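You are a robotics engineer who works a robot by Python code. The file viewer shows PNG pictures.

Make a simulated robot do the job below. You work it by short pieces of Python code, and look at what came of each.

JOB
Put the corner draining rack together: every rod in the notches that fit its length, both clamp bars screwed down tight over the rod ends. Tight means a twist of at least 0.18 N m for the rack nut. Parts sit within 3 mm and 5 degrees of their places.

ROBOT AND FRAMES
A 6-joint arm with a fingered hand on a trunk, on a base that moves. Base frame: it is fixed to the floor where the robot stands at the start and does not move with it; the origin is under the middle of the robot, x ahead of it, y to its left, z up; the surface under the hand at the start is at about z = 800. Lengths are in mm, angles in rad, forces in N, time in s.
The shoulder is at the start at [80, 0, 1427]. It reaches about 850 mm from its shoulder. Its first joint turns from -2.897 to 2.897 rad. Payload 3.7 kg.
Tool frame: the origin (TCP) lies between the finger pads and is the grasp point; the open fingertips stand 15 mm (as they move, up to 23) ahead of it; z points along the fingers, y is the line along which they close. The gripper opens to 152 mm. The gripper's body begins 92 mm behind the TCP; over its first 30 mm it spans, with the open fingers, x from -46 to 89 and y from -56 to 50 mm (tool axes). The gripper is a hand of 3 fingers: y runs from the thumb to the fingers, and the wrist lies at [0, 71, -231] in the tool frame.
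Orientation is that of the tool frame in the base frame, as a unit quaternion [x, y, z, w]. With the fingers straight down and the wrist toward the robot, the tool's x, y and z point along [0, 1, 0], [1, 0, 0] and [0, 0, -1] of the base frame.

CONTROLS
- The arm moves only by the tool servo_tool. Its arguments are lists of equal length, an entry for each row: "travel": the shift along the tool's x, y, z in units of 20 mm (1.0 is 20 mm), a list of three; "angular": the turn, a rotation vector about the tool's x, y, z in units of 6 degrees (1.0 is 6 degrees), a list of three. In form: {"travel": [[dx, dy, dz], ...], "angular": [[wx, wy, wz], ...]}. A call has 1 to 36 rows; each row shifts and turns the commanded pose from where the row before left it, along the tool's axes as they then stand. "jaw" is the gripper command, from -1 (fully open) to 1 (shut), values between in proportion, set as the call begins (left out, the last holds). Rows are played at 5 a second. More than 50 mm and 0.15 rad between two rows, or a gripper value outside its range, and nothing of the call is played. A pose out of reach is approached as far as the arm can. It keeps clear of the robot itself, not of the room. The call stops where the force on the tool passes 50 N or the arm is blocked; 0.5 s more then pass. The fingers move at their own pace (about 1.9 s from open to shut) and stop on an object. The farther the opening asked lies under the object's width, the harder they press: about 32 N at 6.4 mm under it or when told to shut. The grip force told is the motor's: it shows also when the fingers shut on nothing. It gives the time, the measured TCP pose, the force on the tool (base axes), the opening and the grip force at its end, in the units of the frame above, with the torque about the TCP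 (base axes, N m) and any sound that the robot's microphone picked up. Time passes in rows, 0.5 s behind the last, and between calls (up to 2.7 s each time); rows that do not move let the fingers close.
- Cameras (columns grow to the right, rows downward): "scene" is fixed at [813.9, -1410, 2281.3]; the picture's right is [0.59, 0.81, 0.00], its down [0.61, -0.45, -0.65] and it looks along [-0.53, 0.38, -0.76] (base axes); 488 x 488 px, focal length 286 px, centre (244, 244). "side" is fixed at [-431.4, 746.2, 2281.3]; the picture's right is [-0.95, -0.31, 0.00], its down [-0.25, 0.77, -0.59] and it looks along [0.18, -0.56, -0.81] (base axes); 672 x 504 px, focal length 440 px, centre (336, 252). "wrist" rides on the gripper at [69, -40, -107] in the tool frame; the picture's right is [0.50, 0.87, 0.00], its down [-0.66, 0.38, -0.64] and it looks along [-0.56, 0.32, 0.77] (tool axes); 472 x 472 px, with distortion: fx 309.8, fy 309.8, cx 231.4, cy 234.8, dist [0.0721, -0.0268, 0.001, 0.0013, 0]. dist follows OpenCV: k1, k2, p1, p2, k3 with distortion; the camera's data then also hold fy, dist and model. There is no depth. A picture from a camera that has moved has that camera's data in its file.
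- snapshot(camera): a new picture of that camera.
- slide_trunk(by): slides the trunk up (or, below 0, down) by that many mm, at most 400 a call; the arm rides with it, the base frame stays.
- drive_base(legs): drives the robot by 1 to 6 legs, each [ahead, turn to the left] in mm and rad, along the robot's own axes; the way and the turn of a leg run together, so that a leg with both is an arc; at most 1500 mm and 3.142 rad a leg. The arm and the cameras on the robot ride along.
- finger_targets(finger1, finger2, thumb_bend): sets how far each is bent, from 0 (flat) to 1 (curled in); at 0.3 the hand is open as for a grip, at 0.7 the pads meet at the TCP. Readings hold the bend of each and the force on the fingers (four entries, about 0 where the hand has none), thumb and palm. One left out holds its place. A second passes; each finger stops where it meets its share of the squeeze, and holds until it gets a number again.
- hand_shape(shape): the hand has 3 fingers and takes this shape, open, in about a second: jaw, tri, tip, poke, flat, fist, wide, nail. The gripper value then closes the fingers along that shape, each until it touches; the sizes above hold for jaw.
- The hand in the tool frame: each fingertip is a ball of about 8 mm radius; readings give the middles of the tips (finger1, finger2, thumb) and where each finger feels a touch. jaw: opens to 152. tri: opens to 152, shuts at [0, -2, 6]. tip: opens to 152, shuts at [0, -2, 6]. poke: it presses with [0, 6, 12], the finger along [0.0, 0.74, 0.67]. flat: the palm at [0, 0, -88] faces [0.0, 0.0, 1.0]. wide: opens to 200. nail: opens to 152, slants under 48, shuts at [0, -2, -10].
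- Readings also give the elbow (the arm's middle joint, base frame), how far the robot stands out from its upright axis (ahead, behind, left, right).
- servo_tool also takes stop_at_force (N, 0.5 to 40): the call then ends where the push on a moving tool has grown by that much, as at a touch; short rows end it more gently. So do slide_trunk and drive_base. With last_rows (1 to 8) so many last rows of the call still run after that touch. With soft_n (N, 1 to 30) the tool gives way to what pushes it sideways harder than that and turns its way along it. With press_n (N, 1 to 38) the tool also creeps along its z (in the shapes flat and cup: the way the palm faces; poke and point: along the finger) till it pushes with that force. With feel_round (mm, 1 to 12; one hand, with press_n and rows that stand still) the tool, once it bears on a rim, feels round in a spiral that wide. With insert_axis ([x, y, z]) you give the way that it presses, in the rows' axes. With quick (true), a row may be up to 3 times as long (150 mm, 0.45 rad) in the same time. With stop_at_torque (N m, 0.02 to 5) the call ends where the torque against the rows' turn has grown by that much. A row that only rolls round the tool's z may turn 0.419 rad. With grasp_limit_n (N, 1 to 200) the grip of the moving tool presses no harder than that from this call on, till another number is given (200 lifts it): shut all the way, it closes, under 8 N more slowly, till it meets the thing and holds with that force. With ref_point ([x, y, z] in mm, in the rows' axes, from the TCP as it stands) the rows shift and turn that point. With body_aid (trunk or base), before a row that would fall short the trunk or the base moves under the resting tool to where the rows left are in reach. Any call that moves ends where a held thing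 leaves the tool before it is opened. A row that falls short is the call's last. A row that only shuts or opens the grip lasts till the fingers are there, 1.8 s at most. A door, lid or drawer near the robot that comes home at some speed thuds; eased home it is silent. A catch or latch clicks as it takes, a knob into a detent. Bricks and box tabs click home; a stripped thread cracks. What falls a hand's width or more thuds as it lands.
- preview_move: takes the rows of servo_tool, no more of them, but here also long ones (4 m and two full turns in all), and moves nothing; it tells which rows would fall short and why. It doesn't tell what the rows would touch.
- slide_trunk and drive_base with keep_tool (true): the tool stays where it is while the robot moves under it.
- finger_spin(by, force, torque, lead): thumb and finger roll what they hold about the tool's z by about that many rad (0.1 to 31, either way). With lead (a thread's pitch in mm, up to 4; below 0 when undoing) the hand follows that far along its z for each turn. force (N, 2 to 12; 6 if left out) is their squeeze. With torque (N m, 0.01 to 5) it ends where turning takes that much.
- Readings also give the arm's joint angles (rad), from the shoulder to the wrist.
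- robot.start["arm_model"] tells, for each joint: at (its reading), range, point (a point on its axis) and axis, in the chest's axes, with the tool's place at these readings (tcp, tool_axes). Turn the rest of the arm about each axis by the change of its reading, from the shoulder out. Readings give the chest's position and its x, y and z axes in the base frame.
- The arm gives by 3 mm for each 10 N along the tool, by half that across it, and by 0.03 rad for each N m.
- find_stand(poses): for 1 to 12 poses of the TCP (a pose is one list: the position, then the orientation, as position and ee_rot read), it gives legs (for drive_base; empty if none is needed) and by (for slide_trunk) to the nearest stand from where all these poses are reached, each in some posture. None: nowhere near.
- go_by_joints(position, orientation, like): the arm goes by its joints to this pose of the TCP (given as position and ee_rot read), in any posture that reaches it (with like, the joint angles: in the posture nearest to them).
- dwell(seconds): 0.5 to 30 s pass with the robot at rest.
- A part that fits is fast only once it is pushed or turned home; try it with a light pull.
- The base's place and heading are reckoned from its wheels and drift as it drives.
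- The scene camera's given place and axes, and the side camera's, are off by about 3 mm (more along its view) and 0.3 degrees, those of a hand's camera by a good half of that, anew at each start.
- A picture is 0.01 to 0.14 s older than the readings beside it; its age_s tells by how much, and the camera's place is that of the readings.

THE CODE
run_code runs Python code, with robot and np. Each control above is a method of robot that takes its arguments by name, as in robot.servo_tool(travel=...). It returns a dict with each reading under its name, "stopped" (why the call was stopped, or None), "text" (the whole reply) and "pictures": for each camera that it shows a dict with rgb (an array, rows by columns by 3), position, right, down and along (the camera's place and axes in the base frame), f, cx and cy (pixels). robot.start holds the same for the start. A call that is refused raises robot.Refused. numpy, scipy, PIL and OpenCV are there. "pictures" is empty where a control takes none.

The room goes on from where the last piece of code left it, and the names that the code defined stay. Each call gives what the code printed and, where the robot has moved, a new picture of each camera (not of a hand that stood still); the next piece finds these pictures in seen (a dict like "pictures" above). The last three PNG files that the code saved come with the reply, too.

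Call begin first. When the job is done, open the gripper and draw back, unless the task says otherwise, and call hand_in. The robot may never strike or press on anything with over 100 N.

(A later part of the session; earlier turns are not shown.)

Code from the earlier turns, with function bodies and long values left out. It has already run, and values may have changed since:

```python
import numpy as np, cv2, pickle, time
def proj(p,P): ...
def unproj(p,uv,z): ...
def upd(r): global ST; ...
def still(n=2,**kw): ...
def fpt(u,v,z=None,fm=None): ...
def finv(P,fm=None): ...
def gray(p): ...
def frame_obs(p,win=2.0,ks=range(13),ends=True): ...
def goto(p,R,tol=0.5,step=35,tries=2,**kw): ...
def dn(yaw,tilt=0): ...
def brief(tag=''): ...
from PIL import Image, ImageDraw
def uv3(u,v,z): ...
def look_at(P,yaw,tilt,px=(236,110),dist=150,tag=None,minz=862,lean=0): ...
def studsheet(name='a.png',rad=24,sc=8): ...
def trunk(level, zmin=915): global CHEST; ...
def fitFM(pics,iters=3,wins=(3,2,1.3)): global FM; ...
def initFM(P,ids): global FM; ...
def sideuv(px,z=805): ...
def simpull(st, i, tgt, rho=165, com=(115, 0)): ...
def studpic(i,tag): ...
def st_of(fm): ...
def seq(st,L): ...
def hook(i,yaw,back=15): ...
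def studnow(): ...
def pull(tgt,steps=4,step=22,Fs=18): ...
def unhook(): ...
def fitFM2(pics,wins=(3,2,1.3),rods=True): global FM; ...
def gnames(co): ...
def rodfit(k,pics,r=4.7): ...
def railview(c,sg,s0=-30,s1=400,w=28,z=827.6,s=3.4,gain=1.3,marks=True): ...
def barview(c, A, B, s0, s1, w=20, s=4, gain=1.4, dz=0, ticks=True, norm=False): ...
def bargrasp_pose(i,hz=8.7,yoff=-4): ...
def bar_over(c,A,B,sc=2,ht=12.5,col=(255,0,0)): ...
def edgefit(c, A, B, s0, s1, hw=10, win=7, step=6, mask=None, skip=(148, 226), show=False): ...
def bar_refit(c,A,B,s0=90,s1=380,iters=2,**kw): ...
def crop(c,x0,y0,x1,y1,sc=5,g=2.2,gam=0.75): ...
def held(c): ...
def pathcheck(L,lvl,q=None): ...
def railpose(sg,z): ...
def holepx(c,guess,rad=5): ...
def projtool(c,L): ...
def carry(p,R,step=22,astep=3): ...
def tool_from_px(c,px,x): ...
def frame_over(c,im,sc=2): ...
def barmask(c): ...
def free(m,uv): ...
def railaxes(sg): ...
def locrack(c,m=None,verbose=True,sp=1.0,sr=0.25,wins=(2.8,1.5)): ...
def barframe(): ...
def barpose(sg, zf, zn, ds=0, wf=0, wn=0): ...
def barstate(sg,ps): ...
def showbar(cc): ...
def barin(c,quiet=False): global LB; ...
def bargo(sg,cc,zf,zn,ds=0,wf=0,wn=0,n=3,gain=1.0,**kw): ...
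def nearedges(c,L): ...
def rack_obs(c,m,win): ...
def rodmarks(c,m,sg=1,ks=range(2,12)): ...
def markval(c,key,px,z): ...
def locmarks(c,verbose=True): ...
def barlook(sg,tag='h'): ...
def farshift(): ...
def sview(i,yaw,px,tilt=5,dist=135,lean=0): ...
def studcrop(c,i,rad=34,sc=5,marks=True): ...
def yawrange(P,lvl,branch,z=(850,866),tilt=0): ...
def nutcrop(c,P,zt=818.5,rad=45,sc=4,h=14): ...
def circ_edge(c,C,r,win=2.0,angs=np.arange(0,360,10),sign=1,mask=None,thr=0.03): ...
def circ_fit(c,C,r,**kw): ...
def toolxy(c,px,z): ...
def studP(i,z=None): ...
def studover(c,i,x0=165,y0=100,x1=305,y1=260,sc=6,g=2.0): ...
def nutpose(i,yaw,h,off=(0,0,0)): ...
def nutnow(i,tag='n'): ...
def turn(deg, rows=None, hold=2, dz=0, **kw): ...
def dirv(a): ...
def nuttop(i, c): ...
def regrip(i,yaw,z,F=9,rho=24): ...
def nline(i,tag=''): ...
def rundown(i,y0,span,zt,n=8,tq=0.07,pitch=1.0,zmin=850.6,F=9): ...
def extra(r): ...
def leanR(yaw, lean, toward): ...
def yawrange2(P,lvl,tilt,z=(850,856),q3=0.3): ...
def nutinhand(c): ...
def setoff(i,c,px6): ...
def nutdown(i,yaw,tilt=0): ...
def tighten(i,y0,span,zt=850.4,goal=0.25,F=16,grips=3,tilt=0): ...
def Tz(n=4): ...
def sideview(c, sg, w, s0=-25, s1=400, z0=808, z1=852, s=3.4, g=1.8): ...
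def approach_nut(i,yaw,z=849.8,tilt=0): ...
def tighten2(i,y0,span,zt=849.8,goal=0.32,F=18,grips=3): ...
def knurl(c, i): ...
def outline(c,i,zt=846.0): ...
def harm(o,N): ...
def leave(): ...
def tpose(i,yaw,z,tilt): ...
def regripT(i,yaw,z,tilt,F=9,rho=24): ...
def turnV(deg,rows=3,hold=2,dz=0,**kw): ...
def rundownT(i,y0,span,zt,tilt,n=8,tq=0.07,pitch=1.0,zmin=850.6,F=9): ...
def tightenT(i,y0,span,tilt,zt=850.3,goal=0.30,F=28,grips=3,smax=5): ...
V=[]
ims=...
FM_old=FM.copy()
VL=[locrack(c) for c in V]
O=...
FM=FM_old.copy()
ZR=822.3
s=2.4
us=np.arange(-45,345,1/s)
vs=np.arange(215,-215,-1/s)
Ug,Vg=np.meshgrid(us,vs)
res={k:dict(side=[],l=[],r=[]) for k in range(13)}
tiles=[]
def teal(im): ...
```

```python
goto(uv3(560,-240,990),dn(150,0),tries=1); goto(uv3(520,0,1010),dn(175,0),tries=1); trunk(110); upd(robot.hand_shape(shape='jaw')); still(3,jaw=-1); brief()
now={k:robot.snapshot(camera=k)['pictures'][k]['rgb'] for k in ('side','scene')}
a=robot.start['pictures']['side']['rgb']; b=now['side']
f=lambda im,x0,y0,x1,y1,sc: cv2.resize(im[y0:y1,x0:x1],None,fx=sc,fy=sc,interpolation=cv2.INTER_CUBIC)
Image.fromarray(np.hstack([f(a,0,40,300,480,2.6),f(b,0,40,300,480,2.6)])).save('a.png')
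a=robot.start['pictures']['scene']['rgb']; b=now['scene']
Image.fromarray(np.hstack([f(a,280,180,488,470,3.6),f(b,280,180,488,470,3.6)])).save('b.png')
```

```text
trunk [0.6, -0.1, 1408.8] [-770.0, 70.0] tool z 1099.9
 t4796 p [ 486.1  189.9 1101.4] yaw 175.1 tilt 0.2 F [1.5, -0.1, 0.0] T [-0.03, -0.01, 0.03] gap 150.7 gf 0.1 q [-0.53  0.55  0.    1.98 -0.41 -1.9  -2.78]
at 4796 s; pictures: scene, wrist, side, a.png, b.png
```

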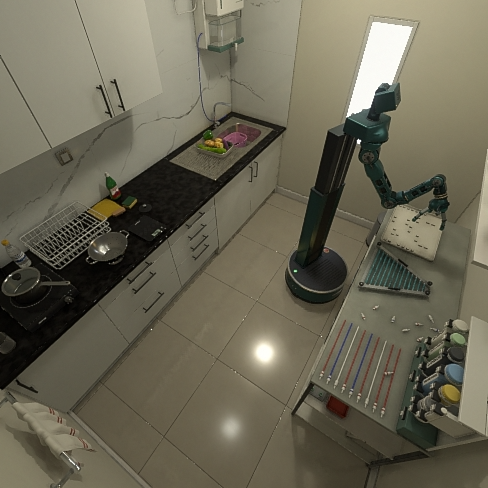

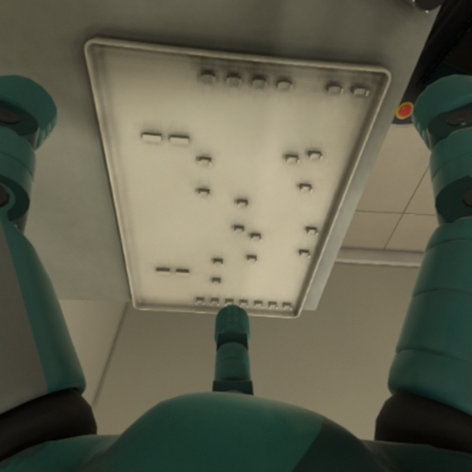

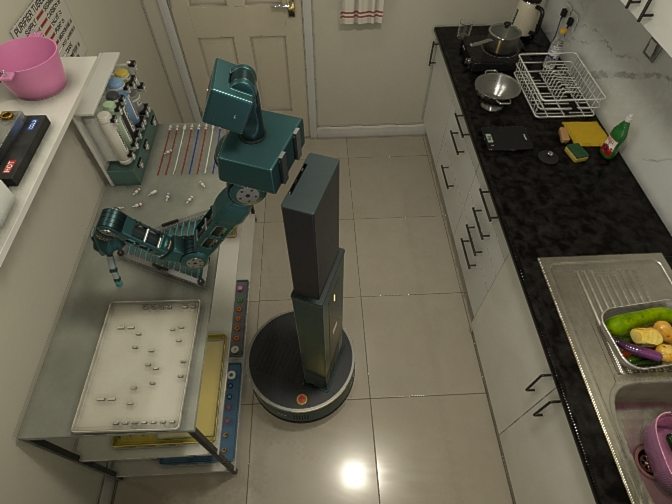

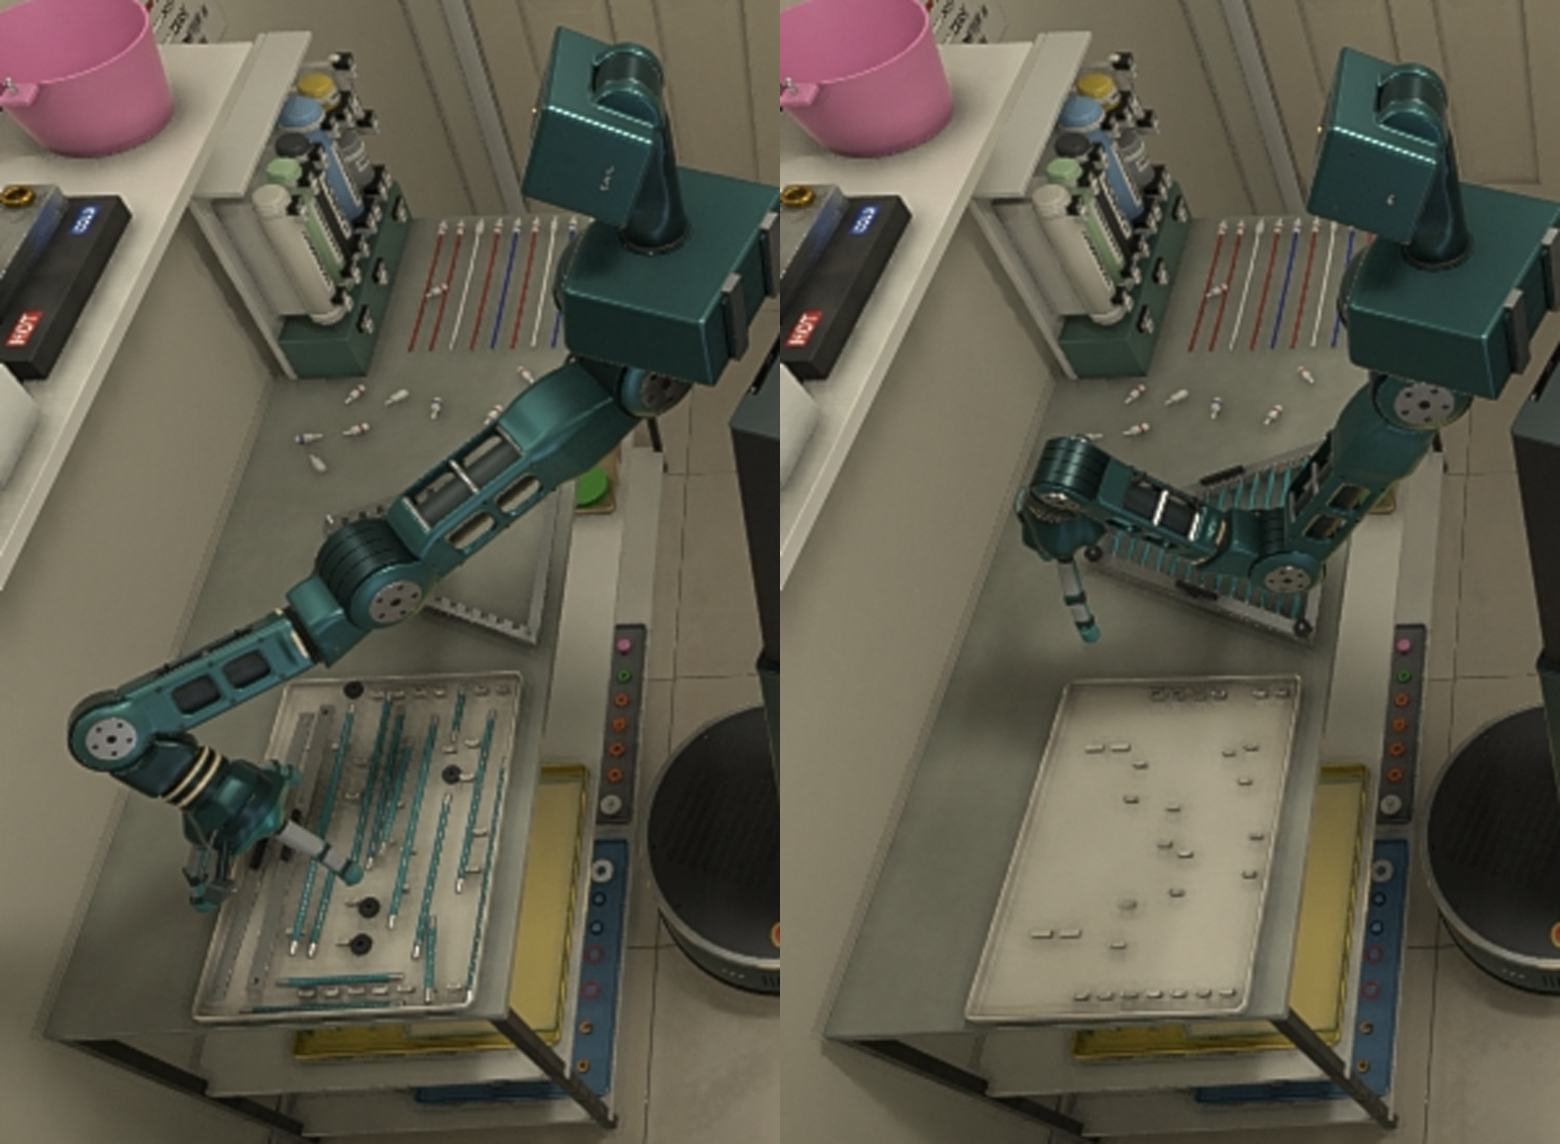

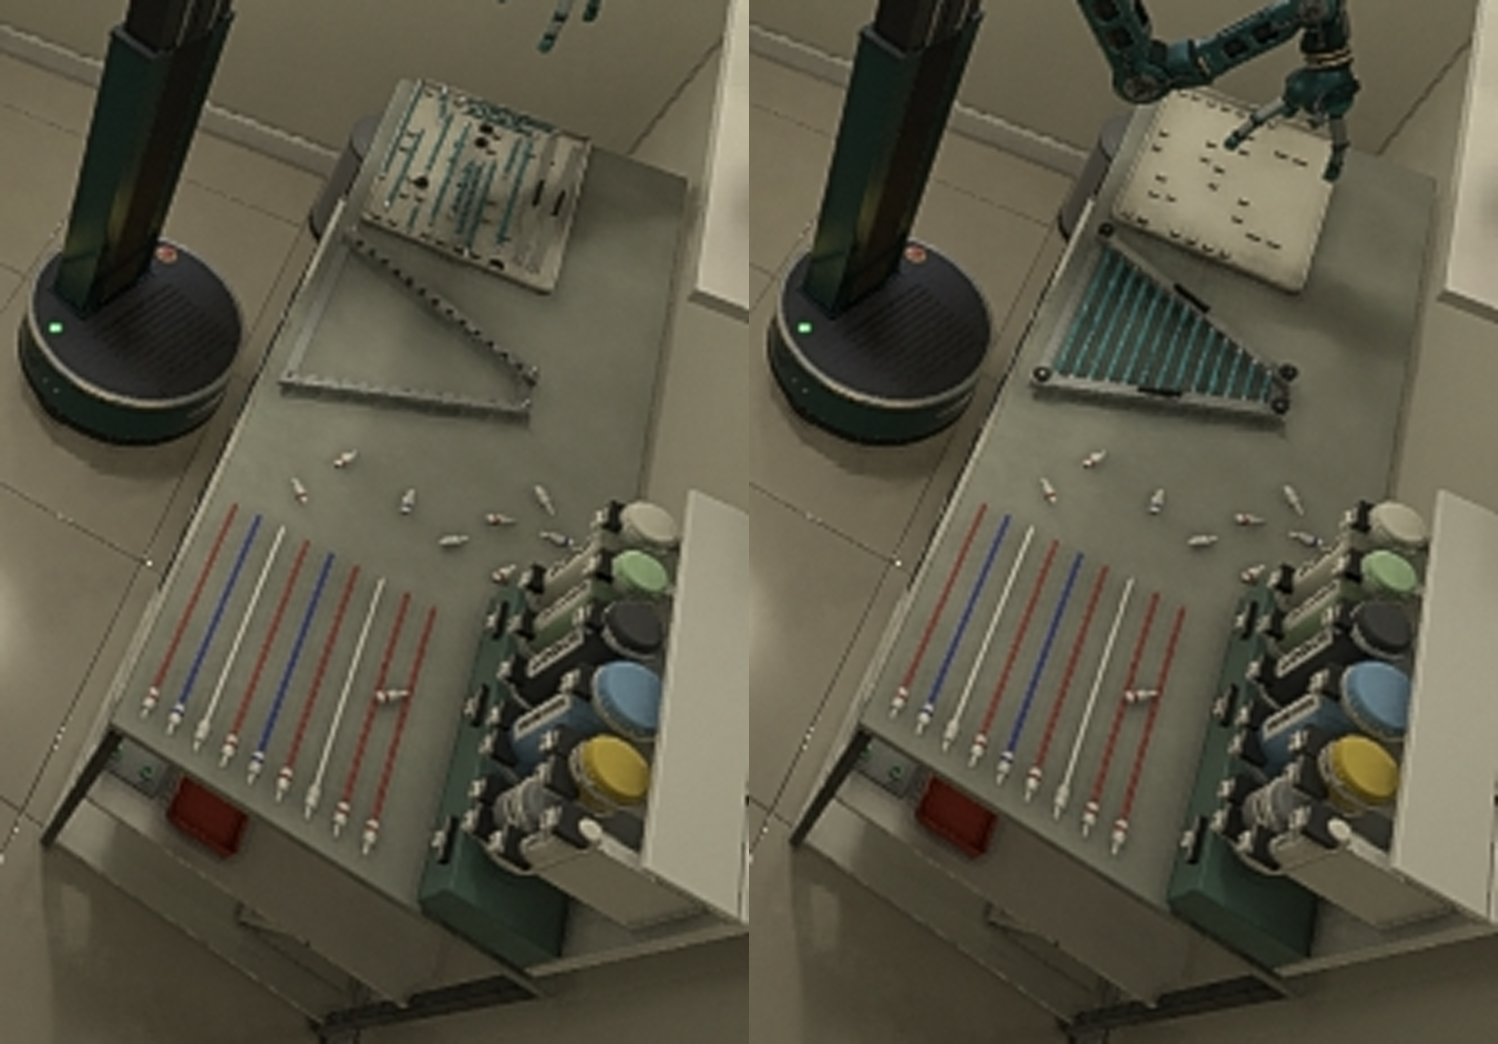

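Request:
hand_in()

```text
Handed in.
```

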